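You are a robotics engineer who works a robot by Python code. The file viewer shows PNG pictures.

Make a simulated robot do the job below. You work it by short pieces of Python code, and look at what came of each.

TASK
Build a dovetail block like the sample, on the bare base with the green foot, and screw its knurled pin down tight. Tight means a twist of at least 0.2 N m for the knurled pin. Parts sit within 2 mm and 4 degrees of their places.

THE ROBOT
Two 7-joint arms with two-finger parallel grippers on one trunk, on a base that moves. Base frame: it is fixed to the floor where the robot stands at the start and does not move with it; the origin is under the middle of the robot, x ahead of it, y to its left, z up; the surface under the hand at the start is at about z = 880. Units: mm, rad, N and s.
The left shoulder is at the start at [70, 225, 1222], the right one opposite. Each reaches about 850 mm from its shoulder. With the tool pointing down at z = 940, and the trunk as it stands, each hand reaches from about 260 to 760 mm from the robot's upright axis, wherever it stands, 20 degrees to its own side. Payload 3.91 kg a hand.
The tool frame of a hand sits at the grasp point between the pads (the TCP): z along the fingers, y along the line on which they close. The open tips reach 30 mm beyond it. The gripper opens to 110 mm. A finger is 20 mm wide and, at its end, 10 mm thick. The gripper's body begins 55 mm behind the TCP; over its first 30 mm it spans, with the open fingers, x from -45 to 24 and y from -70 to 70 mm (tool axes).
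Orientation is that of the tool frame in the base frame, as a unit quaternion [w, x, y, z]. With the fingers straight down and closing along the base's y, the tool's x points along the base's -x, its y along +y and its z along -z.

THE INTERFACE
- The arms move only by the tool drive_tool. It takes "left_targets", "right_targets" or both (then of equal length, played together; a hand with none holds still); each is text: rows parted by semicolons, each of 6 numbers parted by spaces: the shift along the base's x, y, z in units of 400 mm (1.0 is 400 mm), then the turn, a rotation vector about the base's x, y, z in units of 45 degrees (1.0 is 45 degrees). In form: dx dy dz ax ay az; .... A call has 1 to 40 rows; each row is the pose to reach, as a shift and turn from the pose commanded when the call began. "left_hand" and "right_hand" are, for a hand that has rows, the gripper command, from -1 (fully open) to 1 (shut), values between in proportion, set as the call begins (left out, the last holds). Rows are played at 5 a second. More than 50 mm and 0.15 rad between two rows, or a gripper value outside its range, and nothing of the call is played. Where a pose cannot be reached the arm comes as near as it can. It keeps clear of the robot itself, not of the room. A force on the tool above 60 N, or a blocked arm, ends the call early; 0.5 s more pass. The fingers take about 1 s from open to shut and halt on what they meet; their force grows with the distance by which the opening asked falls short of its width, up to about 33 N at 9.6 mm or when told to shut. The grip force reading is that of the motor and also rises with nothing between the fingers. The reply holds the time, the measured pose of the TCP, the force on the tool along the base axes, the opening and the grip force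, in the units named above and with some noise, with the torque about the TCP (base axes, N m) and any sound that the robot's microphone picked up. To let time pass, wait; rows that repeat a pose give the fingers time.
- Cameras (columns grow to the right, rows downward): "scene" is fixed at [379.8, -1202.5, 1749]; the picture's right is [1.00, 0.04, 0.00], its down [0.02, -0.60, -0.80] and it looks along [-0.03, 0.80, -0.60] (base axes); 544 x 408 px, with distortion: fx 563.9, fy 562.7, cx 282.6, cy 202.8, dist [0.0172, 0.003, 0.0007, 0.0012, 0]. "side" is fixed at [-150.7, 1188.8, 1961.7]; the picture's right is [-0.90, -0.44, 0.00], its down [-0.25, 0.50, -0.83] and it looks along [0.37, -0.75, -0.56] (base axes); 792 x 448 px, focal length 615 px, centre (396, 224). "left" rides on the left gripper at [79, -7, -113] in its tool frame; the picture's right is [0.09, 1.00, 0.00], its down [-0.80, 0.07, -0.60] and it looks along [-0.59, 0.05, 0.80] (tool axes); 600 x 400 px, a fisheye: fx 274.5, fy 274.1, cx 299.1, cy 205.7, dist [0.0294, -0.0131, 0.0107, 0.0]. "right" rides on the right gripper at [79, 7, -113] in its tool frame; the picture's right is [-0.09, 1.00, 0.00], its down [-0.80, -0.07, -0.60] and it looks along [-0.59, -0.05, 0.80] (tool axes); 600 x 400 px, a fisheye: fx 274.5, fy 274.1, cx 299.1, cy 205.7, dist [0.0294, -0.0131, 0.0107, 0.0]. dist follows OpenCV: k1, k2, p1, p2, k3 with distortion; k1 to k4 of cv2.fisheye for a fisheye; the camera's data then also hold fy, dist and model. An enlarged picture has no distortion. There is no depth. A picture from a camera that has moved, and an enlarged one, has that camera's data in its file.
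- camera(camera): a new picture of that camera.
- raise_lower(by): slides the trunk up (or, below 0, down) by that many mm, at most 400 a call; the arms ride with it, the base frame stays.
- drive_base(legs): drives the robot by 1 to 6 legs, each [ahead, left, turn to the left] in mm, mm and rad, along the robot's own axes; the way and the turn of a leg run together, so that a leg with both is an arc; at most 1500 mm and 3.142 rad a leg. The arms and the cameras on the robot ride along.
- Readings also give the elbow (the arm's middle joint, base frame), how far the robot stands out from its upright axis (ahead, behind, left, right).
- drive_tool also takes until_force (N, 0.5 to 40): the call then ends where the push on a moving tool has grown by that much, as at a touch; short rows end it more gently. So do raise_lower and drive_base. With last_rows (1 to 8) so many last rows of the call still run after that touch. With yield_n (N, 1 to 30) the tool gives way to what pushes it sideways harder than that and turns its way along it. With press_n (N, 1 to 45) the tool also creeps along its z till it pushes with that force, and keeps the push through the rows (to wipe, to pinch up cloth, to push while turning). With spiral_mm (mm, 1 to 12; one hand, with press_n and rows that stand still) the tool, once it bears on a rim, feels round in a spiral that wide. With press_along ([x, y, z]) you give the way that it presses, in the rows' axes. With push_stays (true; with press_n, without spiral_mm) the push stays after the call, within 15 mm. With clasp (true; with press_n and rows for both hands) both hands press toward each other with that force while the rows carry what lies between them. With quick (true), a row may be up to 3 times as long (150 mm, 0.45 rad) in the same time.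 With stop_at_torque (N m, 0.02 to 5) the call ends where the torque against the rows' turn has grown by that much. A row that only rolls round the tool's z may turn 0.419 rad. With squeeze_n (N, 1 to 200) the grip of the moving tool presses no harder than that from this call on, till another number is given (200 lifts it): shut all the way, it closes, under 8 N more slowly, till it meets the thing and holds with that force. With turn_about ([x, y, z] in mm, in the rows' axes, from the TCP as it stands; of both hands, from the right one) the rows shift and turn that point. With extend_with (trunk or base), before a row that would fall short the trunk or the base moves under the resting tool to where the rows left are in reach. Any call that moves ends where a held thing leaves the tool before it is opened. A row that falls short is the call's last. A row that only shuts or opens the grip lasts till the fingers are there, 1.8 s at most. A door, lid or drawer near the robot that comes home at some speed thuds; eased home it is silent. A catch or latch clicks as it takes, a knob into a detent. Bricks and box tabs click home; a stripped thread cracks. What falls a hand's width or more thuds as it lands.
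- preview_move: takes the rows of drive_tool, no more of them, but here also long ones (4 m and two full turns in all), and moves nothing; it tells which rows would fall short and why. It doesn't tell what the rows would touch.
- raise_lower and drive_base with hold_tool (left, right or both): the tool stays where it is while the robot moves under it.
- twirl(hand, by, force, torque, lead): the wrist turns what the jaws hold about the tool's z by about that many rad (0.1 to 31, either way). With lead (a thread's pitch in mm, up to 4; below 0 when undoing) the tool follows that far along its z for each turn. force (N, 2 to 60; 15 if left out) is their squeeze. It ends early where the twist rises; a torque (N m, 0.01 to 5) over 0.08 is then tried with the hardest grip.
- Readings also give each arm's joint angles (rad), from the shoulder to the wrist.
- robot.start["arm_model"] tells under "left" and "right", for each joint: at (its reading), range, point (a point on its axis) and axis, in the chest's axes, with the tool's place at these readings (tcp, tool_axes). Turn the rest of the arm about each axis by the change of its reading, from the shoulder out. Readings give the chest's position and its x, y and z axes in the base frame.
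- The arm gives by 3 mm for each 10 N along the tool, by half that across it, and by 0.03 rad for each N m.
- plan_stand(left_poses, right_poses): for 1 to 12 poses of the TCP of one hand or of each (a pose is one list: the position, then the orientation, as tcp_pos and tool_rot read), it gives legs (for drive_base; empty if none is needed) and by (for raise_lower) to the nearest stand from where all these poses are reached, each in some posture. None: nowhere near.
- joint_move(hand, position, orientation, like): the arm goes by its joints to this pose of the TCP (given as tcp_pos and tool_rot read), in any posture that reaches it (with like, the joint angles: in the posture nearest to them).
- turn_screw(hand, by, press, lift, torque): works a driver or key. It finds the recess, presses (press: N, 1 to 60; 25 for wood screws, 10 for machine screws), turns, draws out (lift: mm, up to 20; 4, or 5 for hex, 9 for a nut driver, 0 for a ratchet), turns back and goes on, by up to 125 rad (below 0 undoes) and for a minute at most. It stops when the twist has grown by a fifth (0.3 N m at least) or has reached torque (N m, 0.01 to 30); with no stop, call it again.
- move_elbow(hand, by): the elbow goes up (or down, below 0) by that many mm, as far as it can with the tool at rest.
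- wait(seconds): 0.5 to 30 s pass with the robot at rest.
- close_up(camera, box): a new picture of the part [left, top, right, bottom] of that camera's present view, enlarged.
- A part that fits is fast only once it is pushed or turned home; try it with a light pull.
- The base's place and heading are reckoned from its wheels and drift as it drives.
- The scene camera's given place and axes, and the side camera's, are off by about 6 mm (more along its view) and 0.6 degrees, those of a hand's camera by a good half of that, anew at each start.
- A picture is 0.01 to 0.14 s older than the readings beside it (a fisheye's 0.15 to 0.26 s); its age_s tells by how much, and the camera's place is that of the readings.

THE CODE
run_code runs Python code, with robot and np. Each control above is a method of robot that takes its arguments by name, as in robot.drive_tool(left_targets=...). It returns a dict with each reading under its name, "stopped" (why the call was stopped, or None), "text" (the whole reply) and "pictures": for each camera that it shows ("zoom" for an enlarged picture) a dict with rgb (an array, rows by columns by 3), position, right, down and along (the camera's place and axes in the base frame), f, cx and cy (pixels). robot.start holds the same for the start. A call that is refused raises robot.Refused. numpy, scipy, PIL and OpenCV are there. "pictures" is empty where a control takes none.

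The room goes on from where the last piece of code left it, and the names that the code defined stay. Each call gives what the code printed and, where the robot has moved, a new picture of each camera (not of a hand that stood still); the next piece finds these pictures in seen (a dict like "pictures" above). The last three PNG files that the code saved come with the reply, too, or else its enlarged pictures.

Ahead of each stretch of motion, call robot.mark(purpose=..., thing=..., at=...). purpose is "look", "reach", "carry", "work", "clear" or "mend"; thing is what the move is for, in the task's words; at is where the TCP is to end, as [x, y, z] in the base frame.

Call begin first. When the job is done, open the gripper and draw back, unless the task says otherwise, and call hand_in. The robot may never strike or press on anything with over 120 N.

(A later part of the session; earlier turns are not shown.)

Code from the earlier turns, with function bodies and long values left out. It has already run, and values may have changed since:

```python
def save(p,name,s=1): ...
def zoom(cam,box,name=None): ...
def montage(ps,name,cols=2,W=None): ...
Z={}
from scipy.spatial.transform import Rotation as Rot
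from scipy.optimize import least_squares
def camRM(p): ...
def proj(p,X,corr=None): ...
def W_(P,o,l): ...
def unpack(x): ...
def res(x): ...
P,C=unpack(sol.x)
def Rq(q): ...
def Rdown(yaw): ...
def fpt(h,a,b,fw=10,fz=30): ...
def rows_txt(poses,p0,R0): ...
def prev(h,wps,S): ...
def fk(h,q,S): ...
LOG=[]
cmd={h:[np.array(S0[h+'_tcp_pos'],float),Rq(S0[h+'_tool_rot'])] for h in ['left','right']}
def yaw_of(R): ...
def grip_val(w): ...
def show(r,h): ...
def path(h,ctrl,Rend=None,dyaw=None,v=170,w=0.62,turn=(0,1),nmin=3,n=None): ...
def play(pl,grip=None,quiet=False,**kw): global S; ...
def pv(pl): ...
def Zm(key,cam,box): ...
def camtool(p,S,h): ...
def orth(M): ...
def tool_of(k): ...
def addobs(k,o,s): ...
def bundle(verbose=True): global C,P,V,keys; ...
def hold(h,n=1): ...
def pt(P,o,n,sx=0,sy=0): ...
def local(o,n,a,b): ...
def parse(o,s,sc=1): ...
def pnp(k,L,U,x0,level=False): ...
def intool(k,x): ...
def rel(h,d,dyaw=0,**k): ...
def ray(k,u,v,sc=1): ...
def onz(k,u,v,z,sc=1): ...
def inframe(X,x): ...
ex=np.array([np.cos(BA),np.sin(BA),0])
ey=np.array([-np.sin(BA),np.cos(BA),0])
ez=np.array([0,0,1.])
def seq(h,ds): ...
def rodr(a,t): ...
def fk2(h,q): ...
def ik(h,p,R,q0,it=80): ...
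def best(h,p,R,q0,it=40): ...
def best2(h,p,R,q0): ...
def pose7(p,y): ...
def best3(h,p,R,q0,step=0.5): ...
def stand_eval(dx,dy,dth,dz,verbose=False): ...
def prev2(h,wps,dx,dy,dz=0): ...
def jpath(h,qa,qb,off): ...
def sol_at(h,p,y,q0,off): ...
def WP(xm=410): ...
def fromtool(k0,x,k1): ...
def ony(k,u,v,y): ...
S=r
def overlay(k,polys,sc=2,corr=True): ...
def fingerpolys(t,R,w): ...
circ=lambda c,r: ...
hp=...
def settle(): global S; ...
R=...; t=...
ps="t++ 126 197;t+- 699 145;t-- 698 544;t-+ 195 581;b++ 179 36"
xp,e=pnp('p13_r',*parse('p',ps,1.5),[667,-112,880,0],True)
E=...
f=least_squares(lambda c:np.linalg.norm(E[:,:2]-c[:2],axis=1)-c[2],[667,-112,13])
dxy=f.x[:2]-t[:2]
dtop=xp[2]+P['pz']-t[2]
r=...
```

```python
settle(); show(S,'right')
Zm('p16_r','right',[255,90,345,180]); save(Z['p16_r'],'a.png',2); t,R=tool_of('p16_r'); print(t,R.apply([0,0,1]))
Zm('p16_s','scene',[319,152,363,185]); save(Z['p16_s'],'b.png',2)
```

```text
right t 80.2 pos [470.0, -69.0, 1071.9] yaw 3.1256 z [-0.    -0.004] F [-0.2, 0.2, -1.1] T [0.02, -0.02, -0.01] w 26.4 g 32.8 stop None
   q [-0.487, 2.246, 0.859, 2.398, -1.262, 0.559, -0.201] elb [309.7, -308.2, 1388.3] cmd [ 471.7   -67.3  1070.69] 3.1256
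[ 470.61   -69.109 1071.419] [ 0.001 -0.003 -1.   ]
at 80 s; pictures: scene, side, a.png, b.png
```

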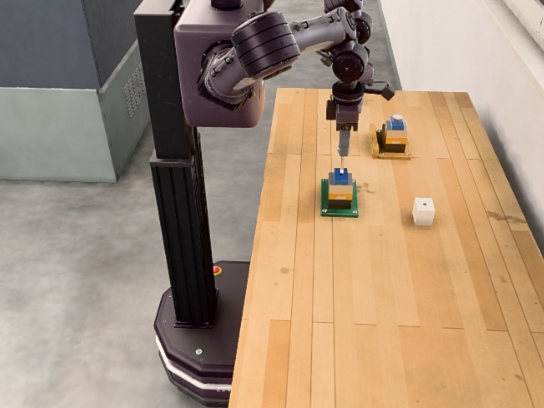

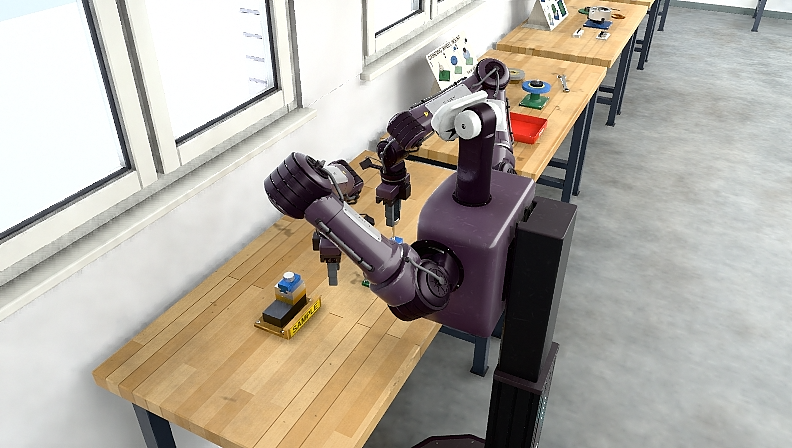

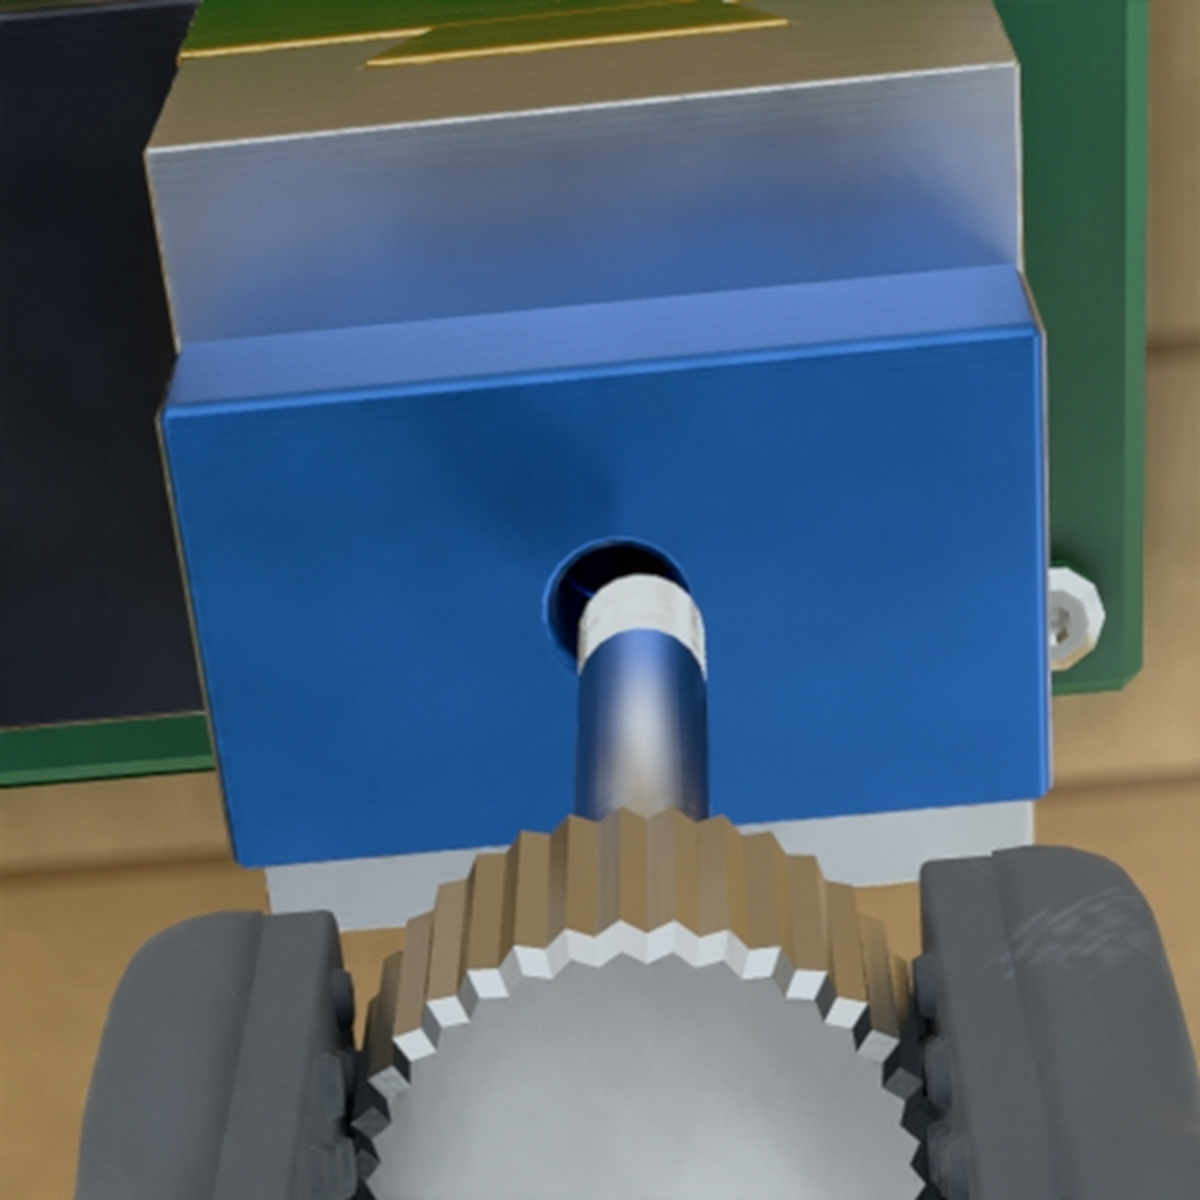

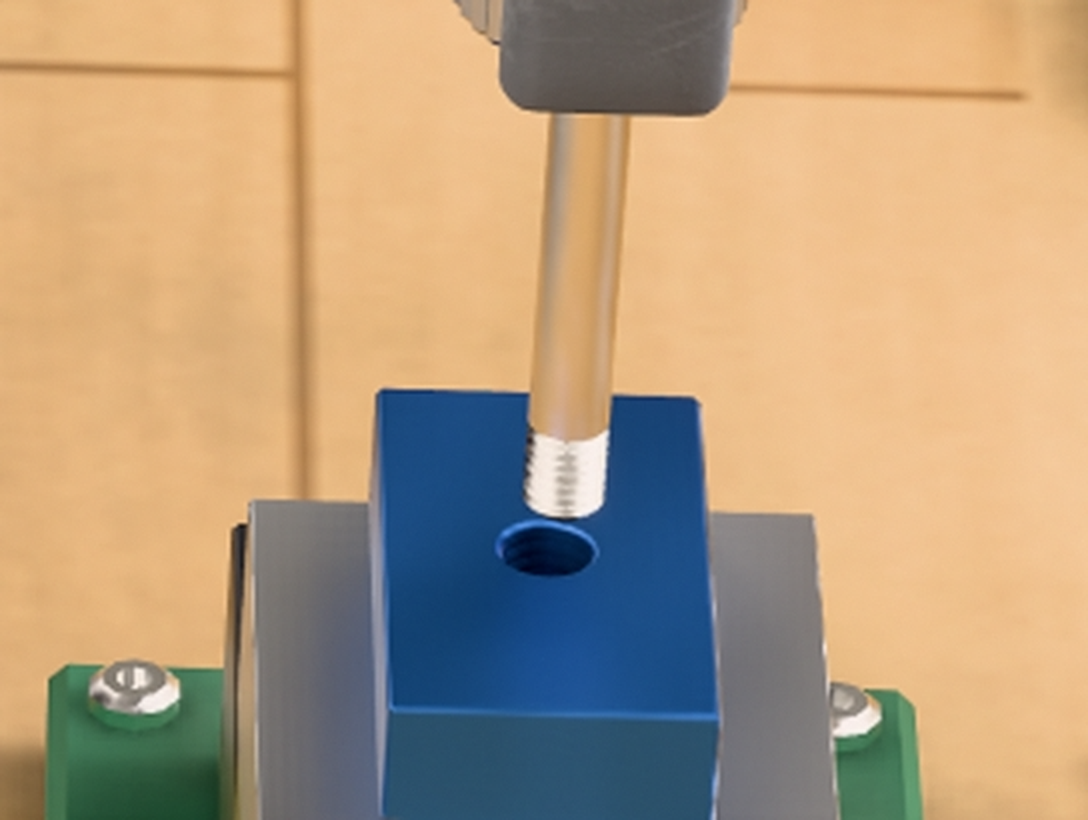

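```python
xu,e=pnp('p16_r',*parse('u',"t+- 159 412;t-- 1045 328;t-+ 1050 798;t++ 239 868;b+- 181 343;b-- 1021 264",2),[469,-68,955,1.55],True); H=xu[:3]+[0,0,P['bt']+P['bh']]; print(xu,e,H,(proj(Z['p16_r'],H,C['r'])+.5)*2-.5)
Hs=onz('p16_s',547,548,977.3,2); print(Hs)
def tri(rs):
    A=sum(np.eye(3)-np.outer(d,d)/(d@d) for o,d in rs); b=sum((np.eye(3)-np.outer(d,d)/(d@d))@o for o,d in rs); X=np.linalg.solve(A,b)
    return X,[np.linalg.norm(np.cross(X-o,d))/np.linalg.norm(d) for o,d in rs]
o1,d1=ray('p16_r',642,633,2); o2,d2=ray('p16_s',564,499,2)
TIP,er=tri([(o1-H,d1),(o2-Hs,d2)]); print('tip-hole',TIP,er,'tip in tool',R.inv().apply(TIP+H-t))
print(ony('p16_s',590/2,120/2,Hs[1]+TIP[1])-Hs, ony('p16_s',568/2,420/2,Hs[1]+TIP[1])-Hs)
im=Z['p16_s']['rgb'].astype(float).mean(2); print(im[216:258,282].round(0))
```

```text
[469.188 -68.461 954.864   1.557] 0.7410922255542745 [469.188 -68.461 978.045] [[620.92  610.536]]
[468.29 -66.91 977.3 ]
tip-hole [ 1.099 -1.419  6.752] [np.float64(0.10632629698216037), np.float64(0.10632629698215959)] tip in tool [-0.382  0.559 86.622]
[ 1.205 -1.419 49.785] [ 1.102 -1.419 15.767]
[171. 171. 169. 169. 174. 188. 206. 220. 218. 212. 204. 188. 176. 173. 184. 197. 192. 180. 172. 180. 196. 197. 185. 170. 163. 165. 182. 199. 189. 167. 166.
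 179. 196. 191. 166. 154. 165. 188. 193. 171. 174. 176.]
at 80 s; pictures: none, as the robot has not moved
```

```python
p0,R0=cmd['right']; R1=Rot.from_rotvec([0.003,0,0])*R0; o=np.array([-1.1,1.15,0]); Zstart=S['right_tcp_pos'][2]
ds=[o*0.7-0.5*ez,o-2*ez]+[o-s*ez for s in [4,6.5,9,12,16,20,24,28,32,36,40,44,48,51,53,55,57,59,61,62]]
r=play({'right':[(p0+d,R1) for d in ds]},until_force=5)
print(Zstart-r['right_tcp_pos'][2])
Zm('p17_r','right',[225,80,385,240]); save(Z['p17_r'],'a.png',1.5)
Zm('p17_s','scene',[319,152,363,185]); save(Z['p17_s'],'b.png',2)
```

```text
right t 84.8 pos [470.1, -66.7, 1014.0] yaw 3.1236 z [-0.002 -0.004] F [0.5, -0.3, -1.7] T [-0.06, -0.02, 0.0] w 26.4 g 33.3 stop stopped in row 20 (right hand): the force on the tool changed by as much as was asked; the commanded pose now lies on the row's line, as far along as the tool got
   q [-0.639, 2.262, 0.791, 2.417, -1.168, 0.358, -0.169] elb [333.8, -307.8, 1372.0] cmd [ 470.1  -66.7 1014. ] 3.1236
    ["right joints allow a turn about the tool's z of: [3.142, -2.793]", "stopped in row 20 (right hand): the force on the tool changed by as much as was asked; the commanded pose now lies on the row's line, as far along as the tool got"]
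57.90000000000009
at 85 s; pictures: scene, right, side, a.png, b.png
```

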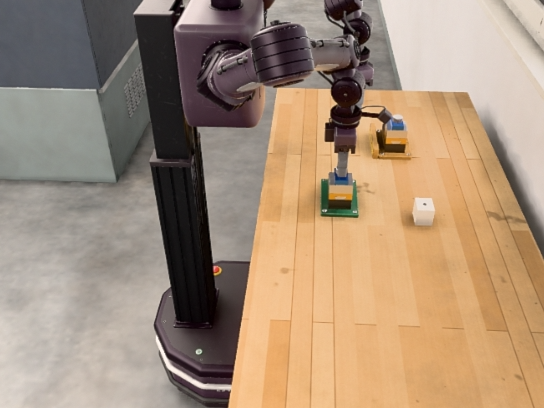

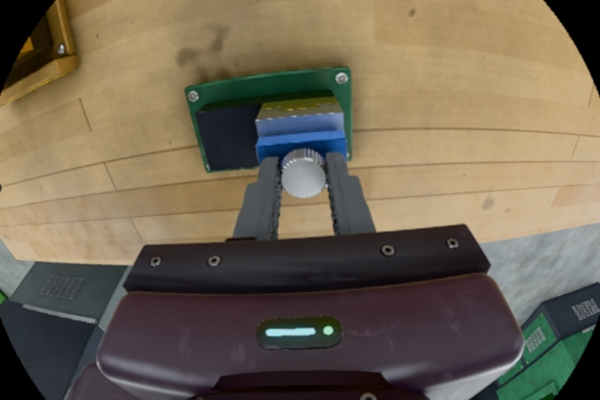

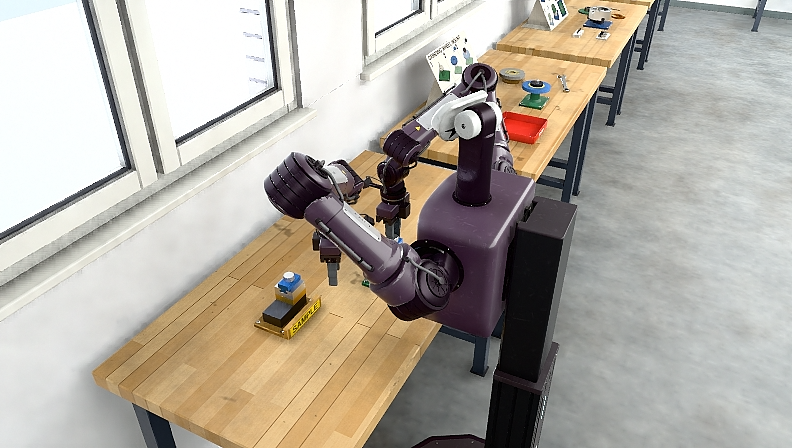

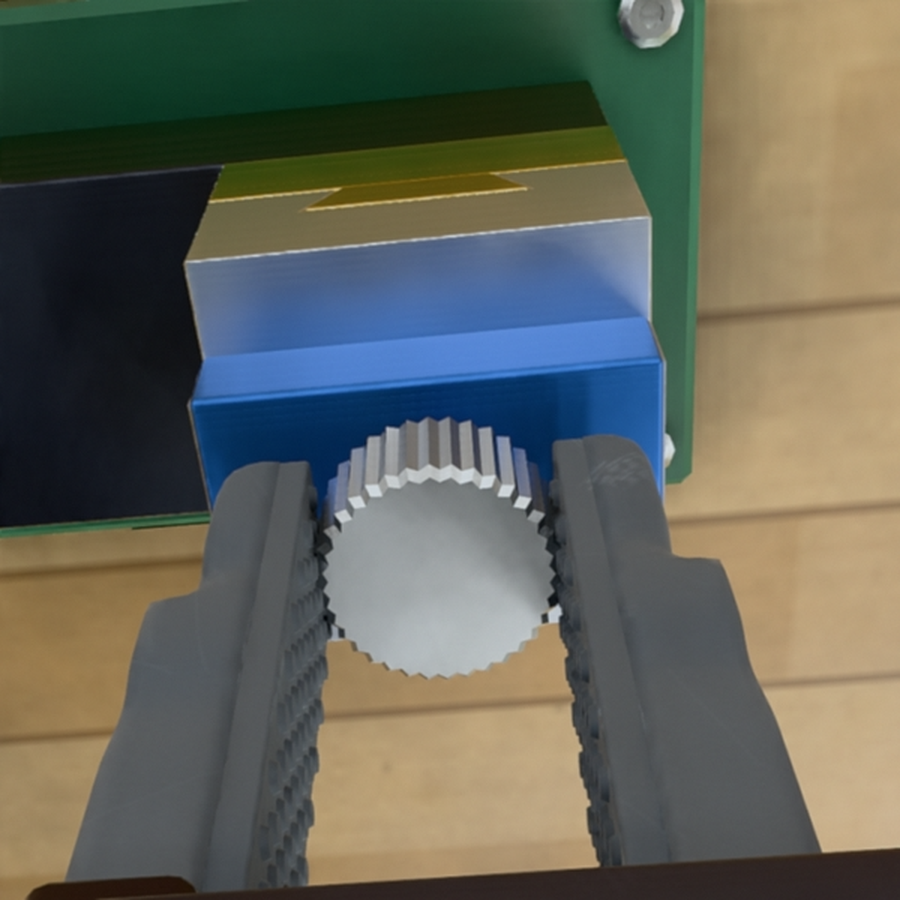

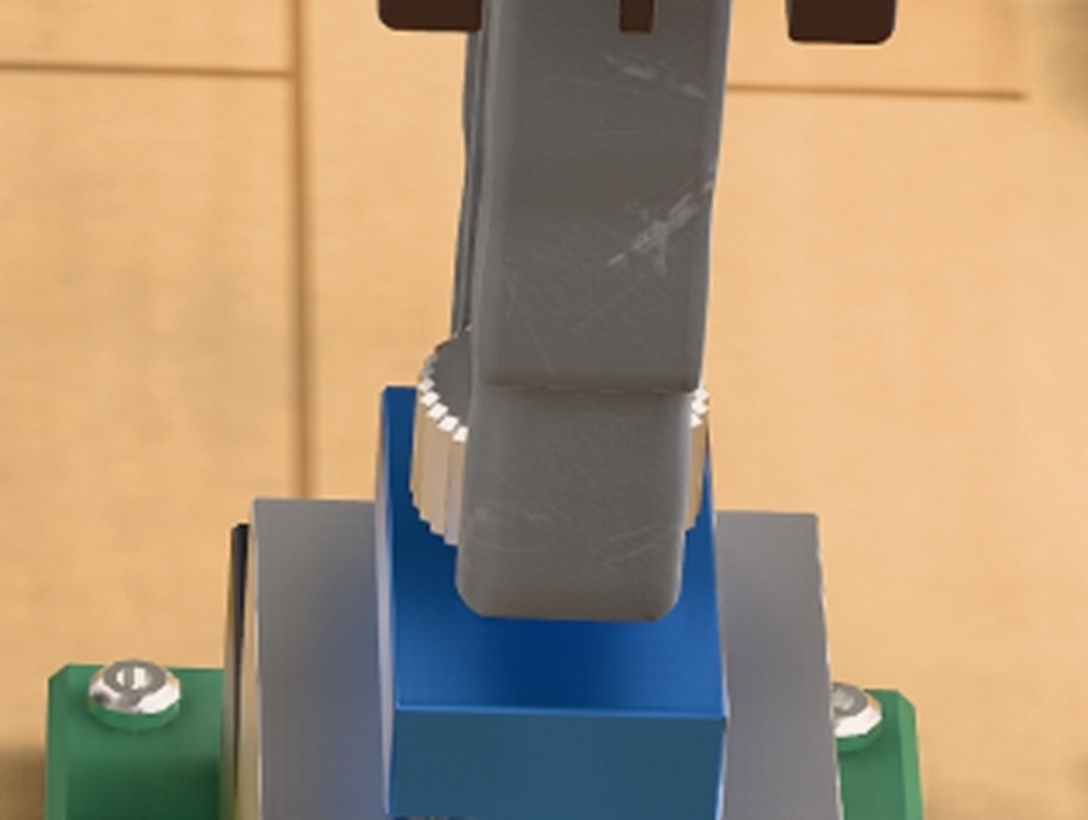

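```python
robot.mark(purpose='work',thing='screw the knurled pin down',at=[469.8,-67.5,1010])
r=robot.twirl(hand='right',by=12.6,force=15,torque=0.35,lead=1.25); S=r; LOG.append(r); show(r,'right')
Zm('p18_r','right',[225,80,385,240]); save(Z['p18_r'],'a.png',1.5)
Zm('p18_s','scene',[319,152,363,185]); save(Z['p18_s'],'b.png',2)
```

```text
right t 117.5 pos [470.8, -67.4, 1011.3] yaw 3.0877 z [0.014 0.008] F [0.3, -0.1, 0.3] T [0.01, 0.01, -0.01] w 41.9 g 0.0 stop None
   q [-0.372, 2.498, 0.454, 2.45, -0.803, 0.408, -0.065] elb [310.3, -259.9, 1444.7] cmd [ 470.1  -66.7 1014. ] 3.1236
    ['fingers rolled: 12.601', 'strokes: 6']
at 118 s; pictures: scene, right, side, a.png, b.png
```

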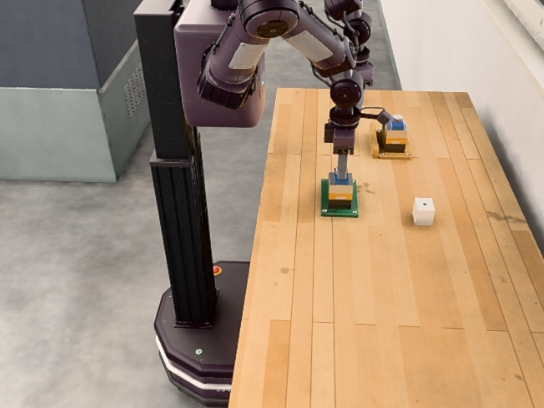

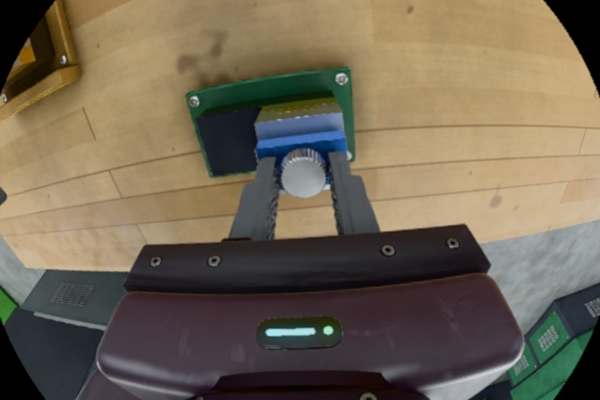

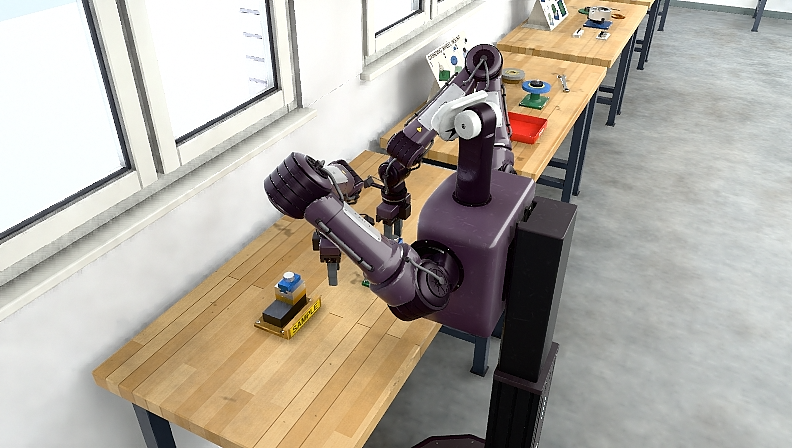

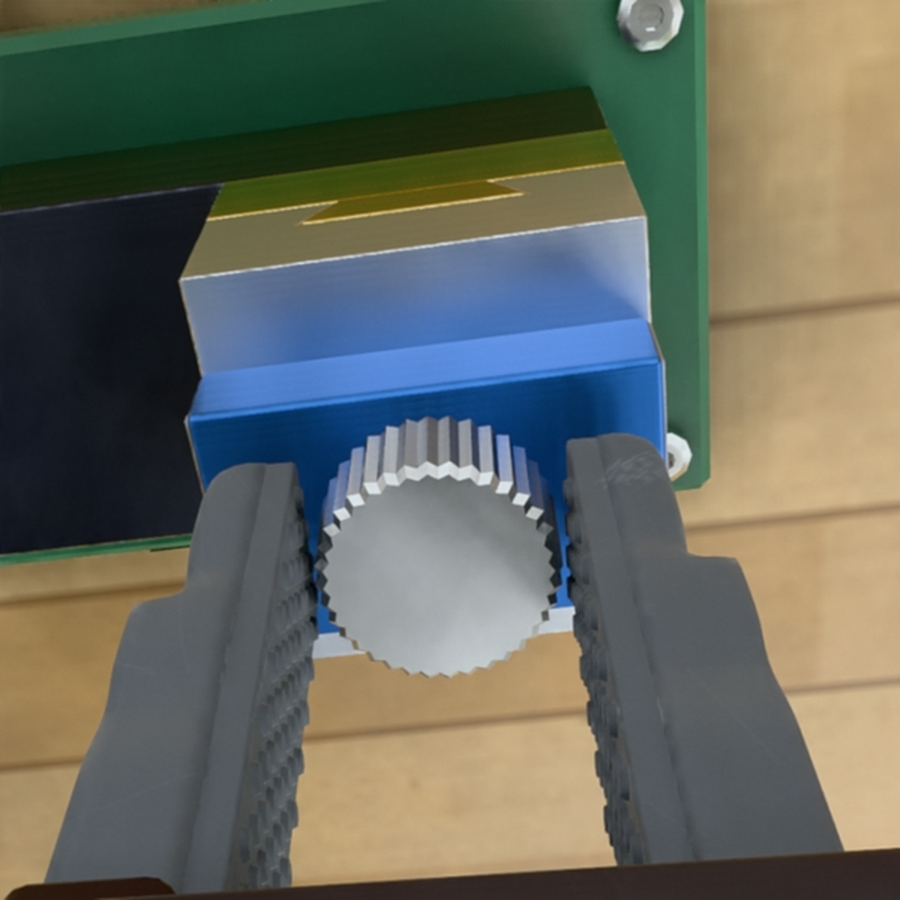

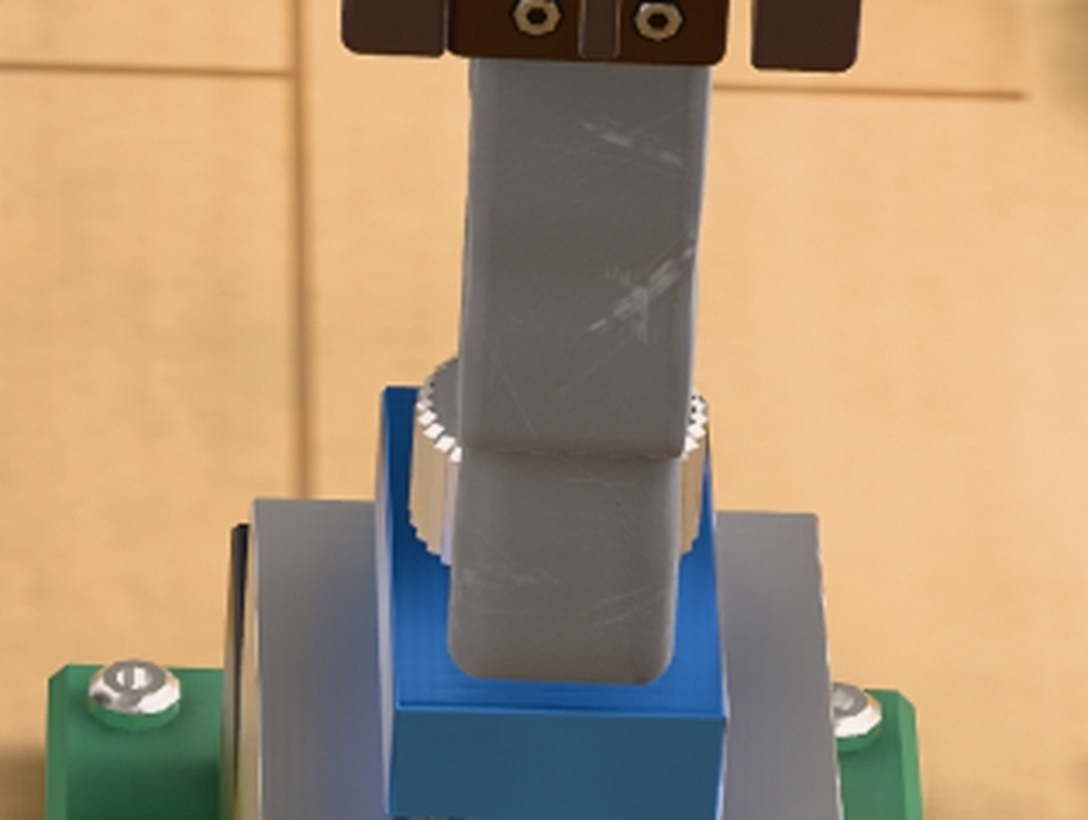

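```python
r=robot.twirl(hand='right',by=20,force=15,torque=0.35,lead=1.25); S=r; LOG.append(r); show(r,'right')
Zm('p19_r','right',[225,80,385,240]); save(Z['p19_r'],'a.png',1.5)
Zm('p19_s','scene',[319,152,363,185]); save(Z['p19_s'],'b.png',2)
```

```text
right t 161.6 pos [469.7, -69.4, 1012.7] yaw -2.7001 z [0.006 0.01 ] F [-0.4, 0.5, -0.1] T [0.02, 0.0, 0.0] w 42.4 g 0.0 stop the twist at the wrist rose to the torque asked for
   q [-0.339, 2.559, 0.398, 2.45, -0.726, 0.426, -0.55] elb [304.6, -239.6, 1455.5] cmd [ 470.1  -66.7 1014. ] 3.1236
    ['fingers rolled: 13.125', 'strokes: 8', 'stopped: the twist at the wrist rose to the torque asked for']
at 162 s; pictures: scene, right, side, a.png, b.png
```

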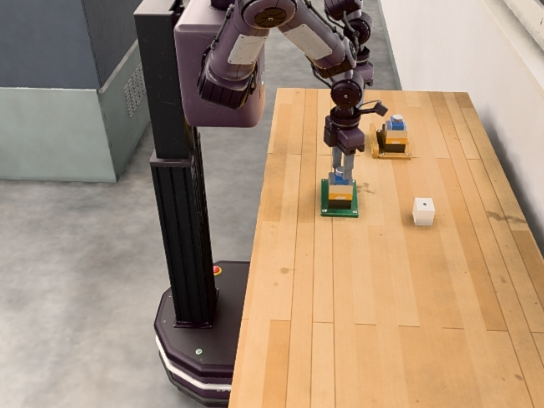

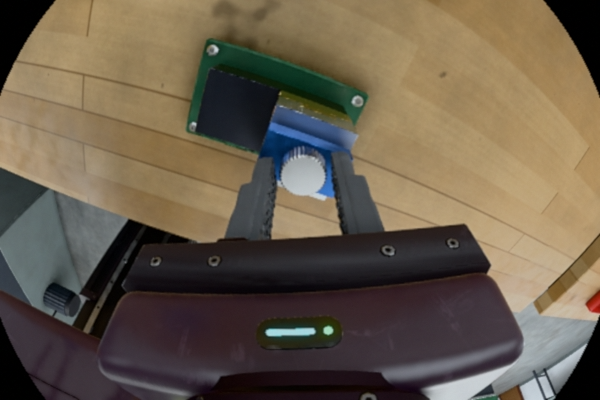

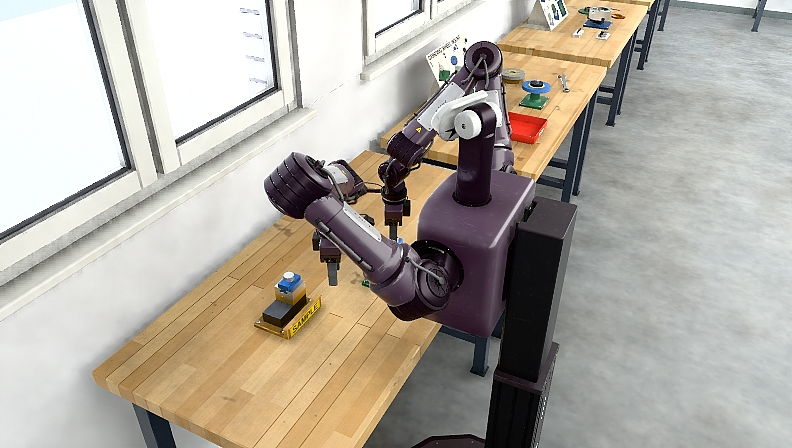

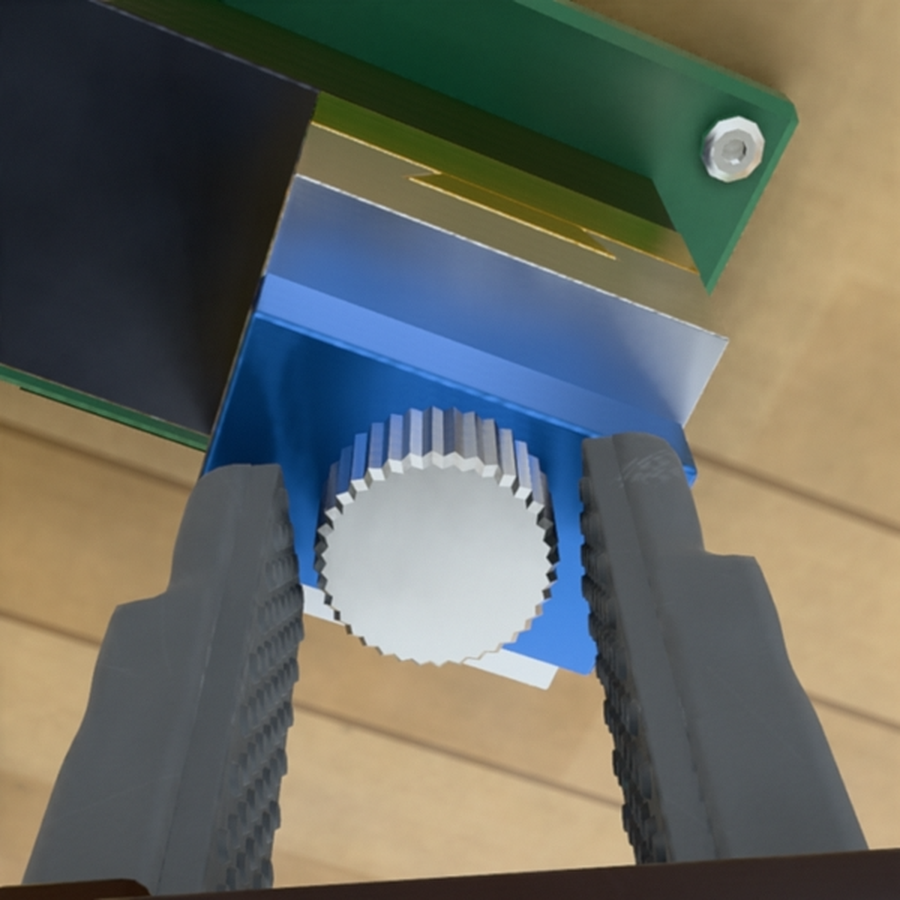

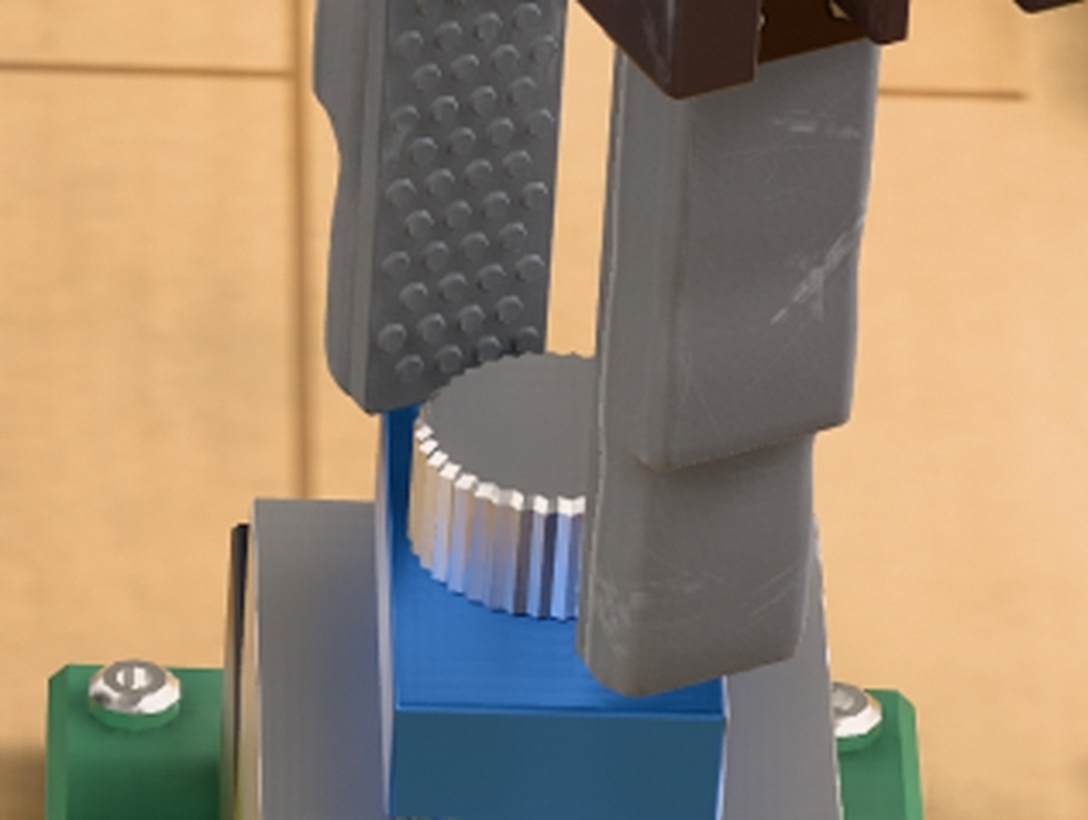

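```python
Zm('m20_s','scene',[374,108,418,141]); 
zb=P['zt']+P['zf']+P['hb']+P['hg']+P['hs']+P['bh']
Hn=onz('p19_s',553,547,zb,2); Hm=np.array([P['mx'],P['my'],zb])
def bl(Hc): return [[Hc+a*P['bw']*ex+b*P['bl']*ey for a,b in [(-1,-1),(1,-1),(1,1),(-1,1),(-1,-1)]],circ(Hc,13.8),circ(Hc+[0,0,14],12.6)]
montage([overlay('p19_s',bl(Hn)),overlay('m20_s',bl(Hm))],'a.png',1)
```

```text
at 162 s; pictures: a.png
```

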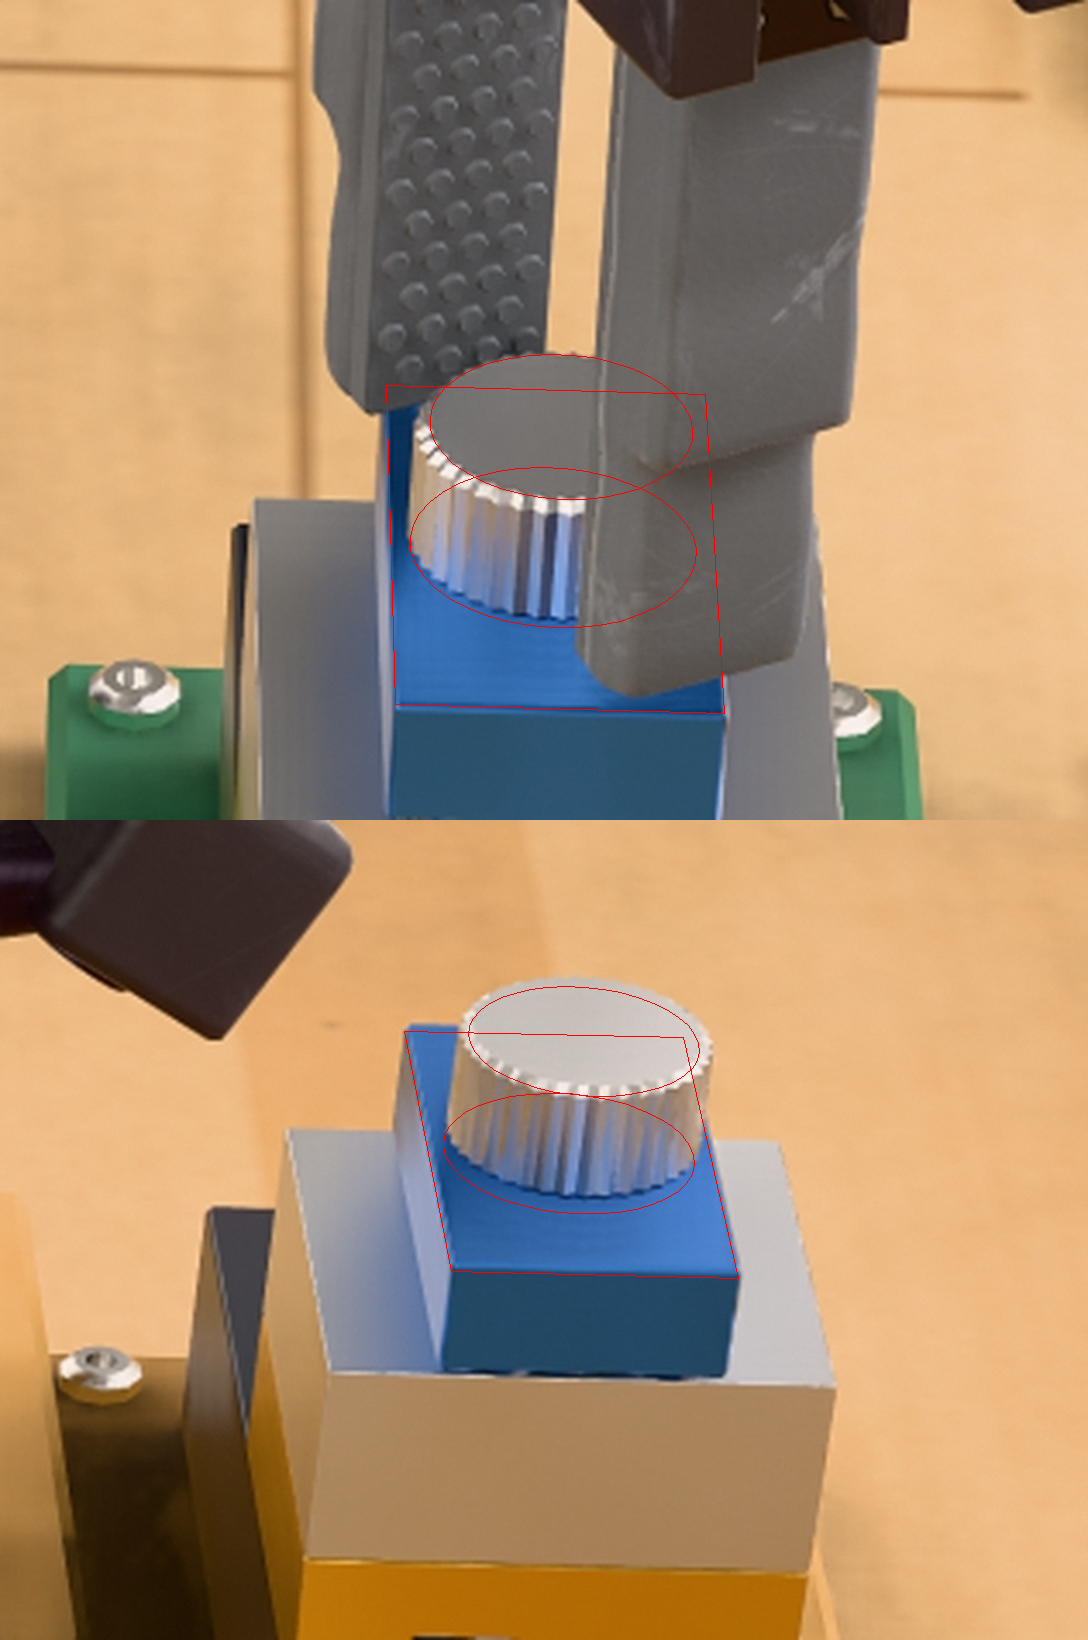

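```python
cmd['right']=[np.array(S['right_tcp_pos'],float),Rq(S['right_tool_rot'])]; c=cmd['right'][0]
ps_=path('right',[c+[0,0,75],[520,-210,1100]],v=140); pv({'right':ps_})
robot.mark(purpose='clear',thing='finished dovetail block',at=[520,-210,1100])
r=play({'right':ps_},{'right':-1})
Zm('e_s','scene',[308,158,378,222]);Zm('e2_s','scene',[357,104,427,168]);Zm('e_l','left',[0,0,150,100]);Zm('e_r','right',[60,60,260,260])
montage([Z['e_s'],Z['e2_s'],Z['e_l'],Z['e_r']],'a.png')
```

```text
every row is in reach
right t 164.6 pos [520.4, -208.2, 1097.5] yaw -2.7021 z [0.012 0.009] F [0.0, -0.7, 0.3] T [-0.01, 0.0, 0.02] w 109.9 g 0.1 stop None
   q [-0.082, 2.26, 0.216, 2.119, -1.225, 0.62, -1.239] elb [238.7, -316.3, 1414.8] cmd [ 520. -210. 1100.] -2.7001
    ["right joints allow a turn about the tool's z of: [4.189, -1.745]"]
at 165 s; pictures: scene, right, side, a.png
```

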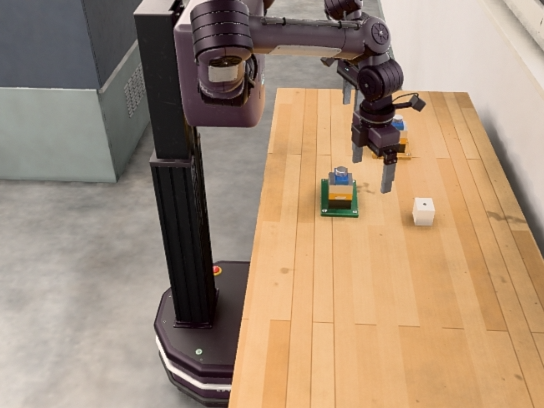

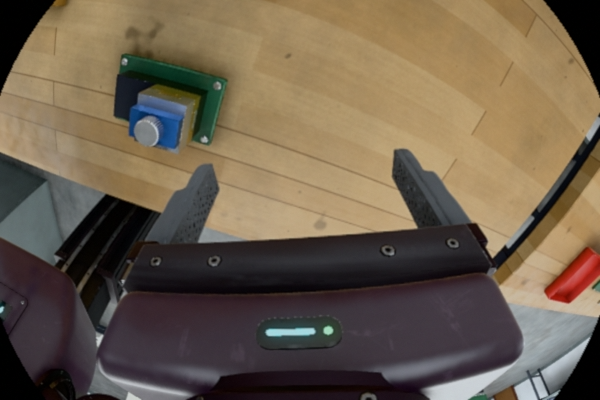

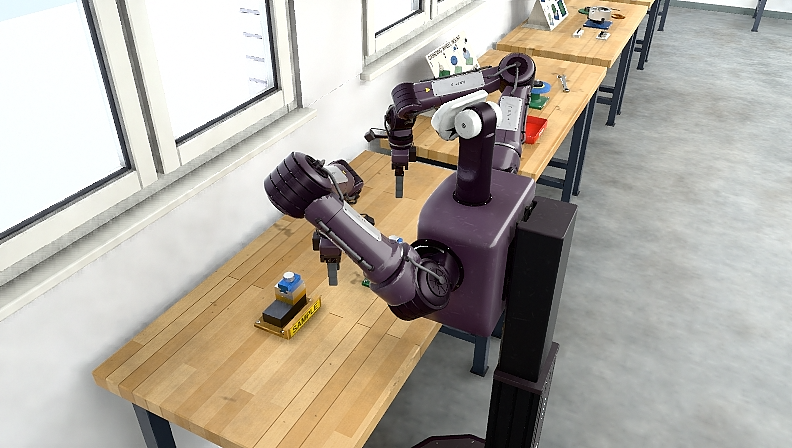

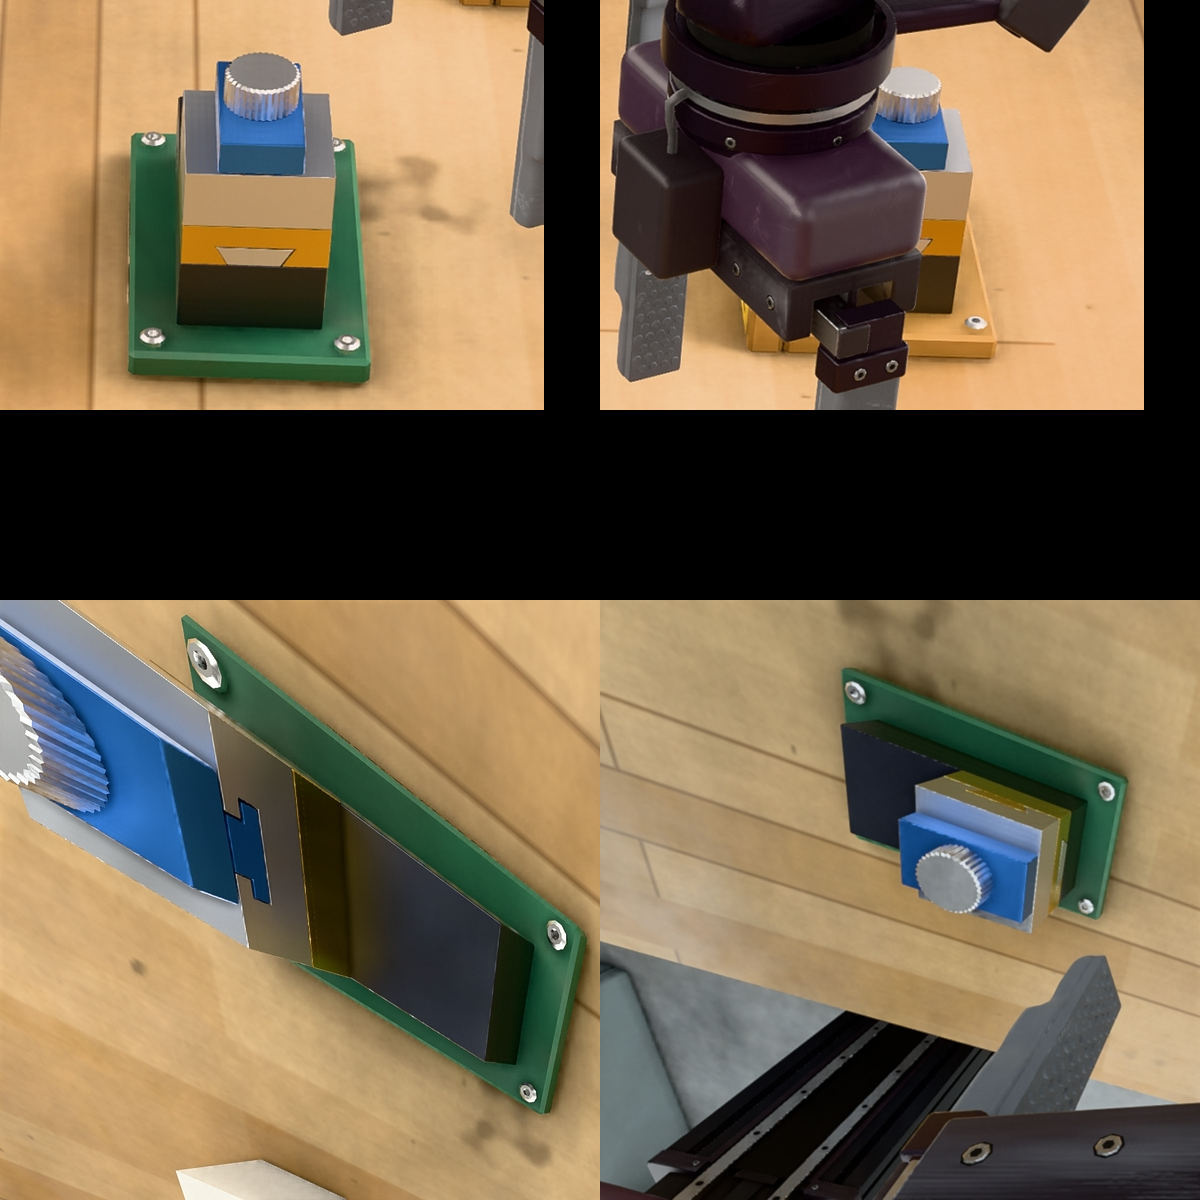

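Request:
hand_in()

```text
Handed in.
```

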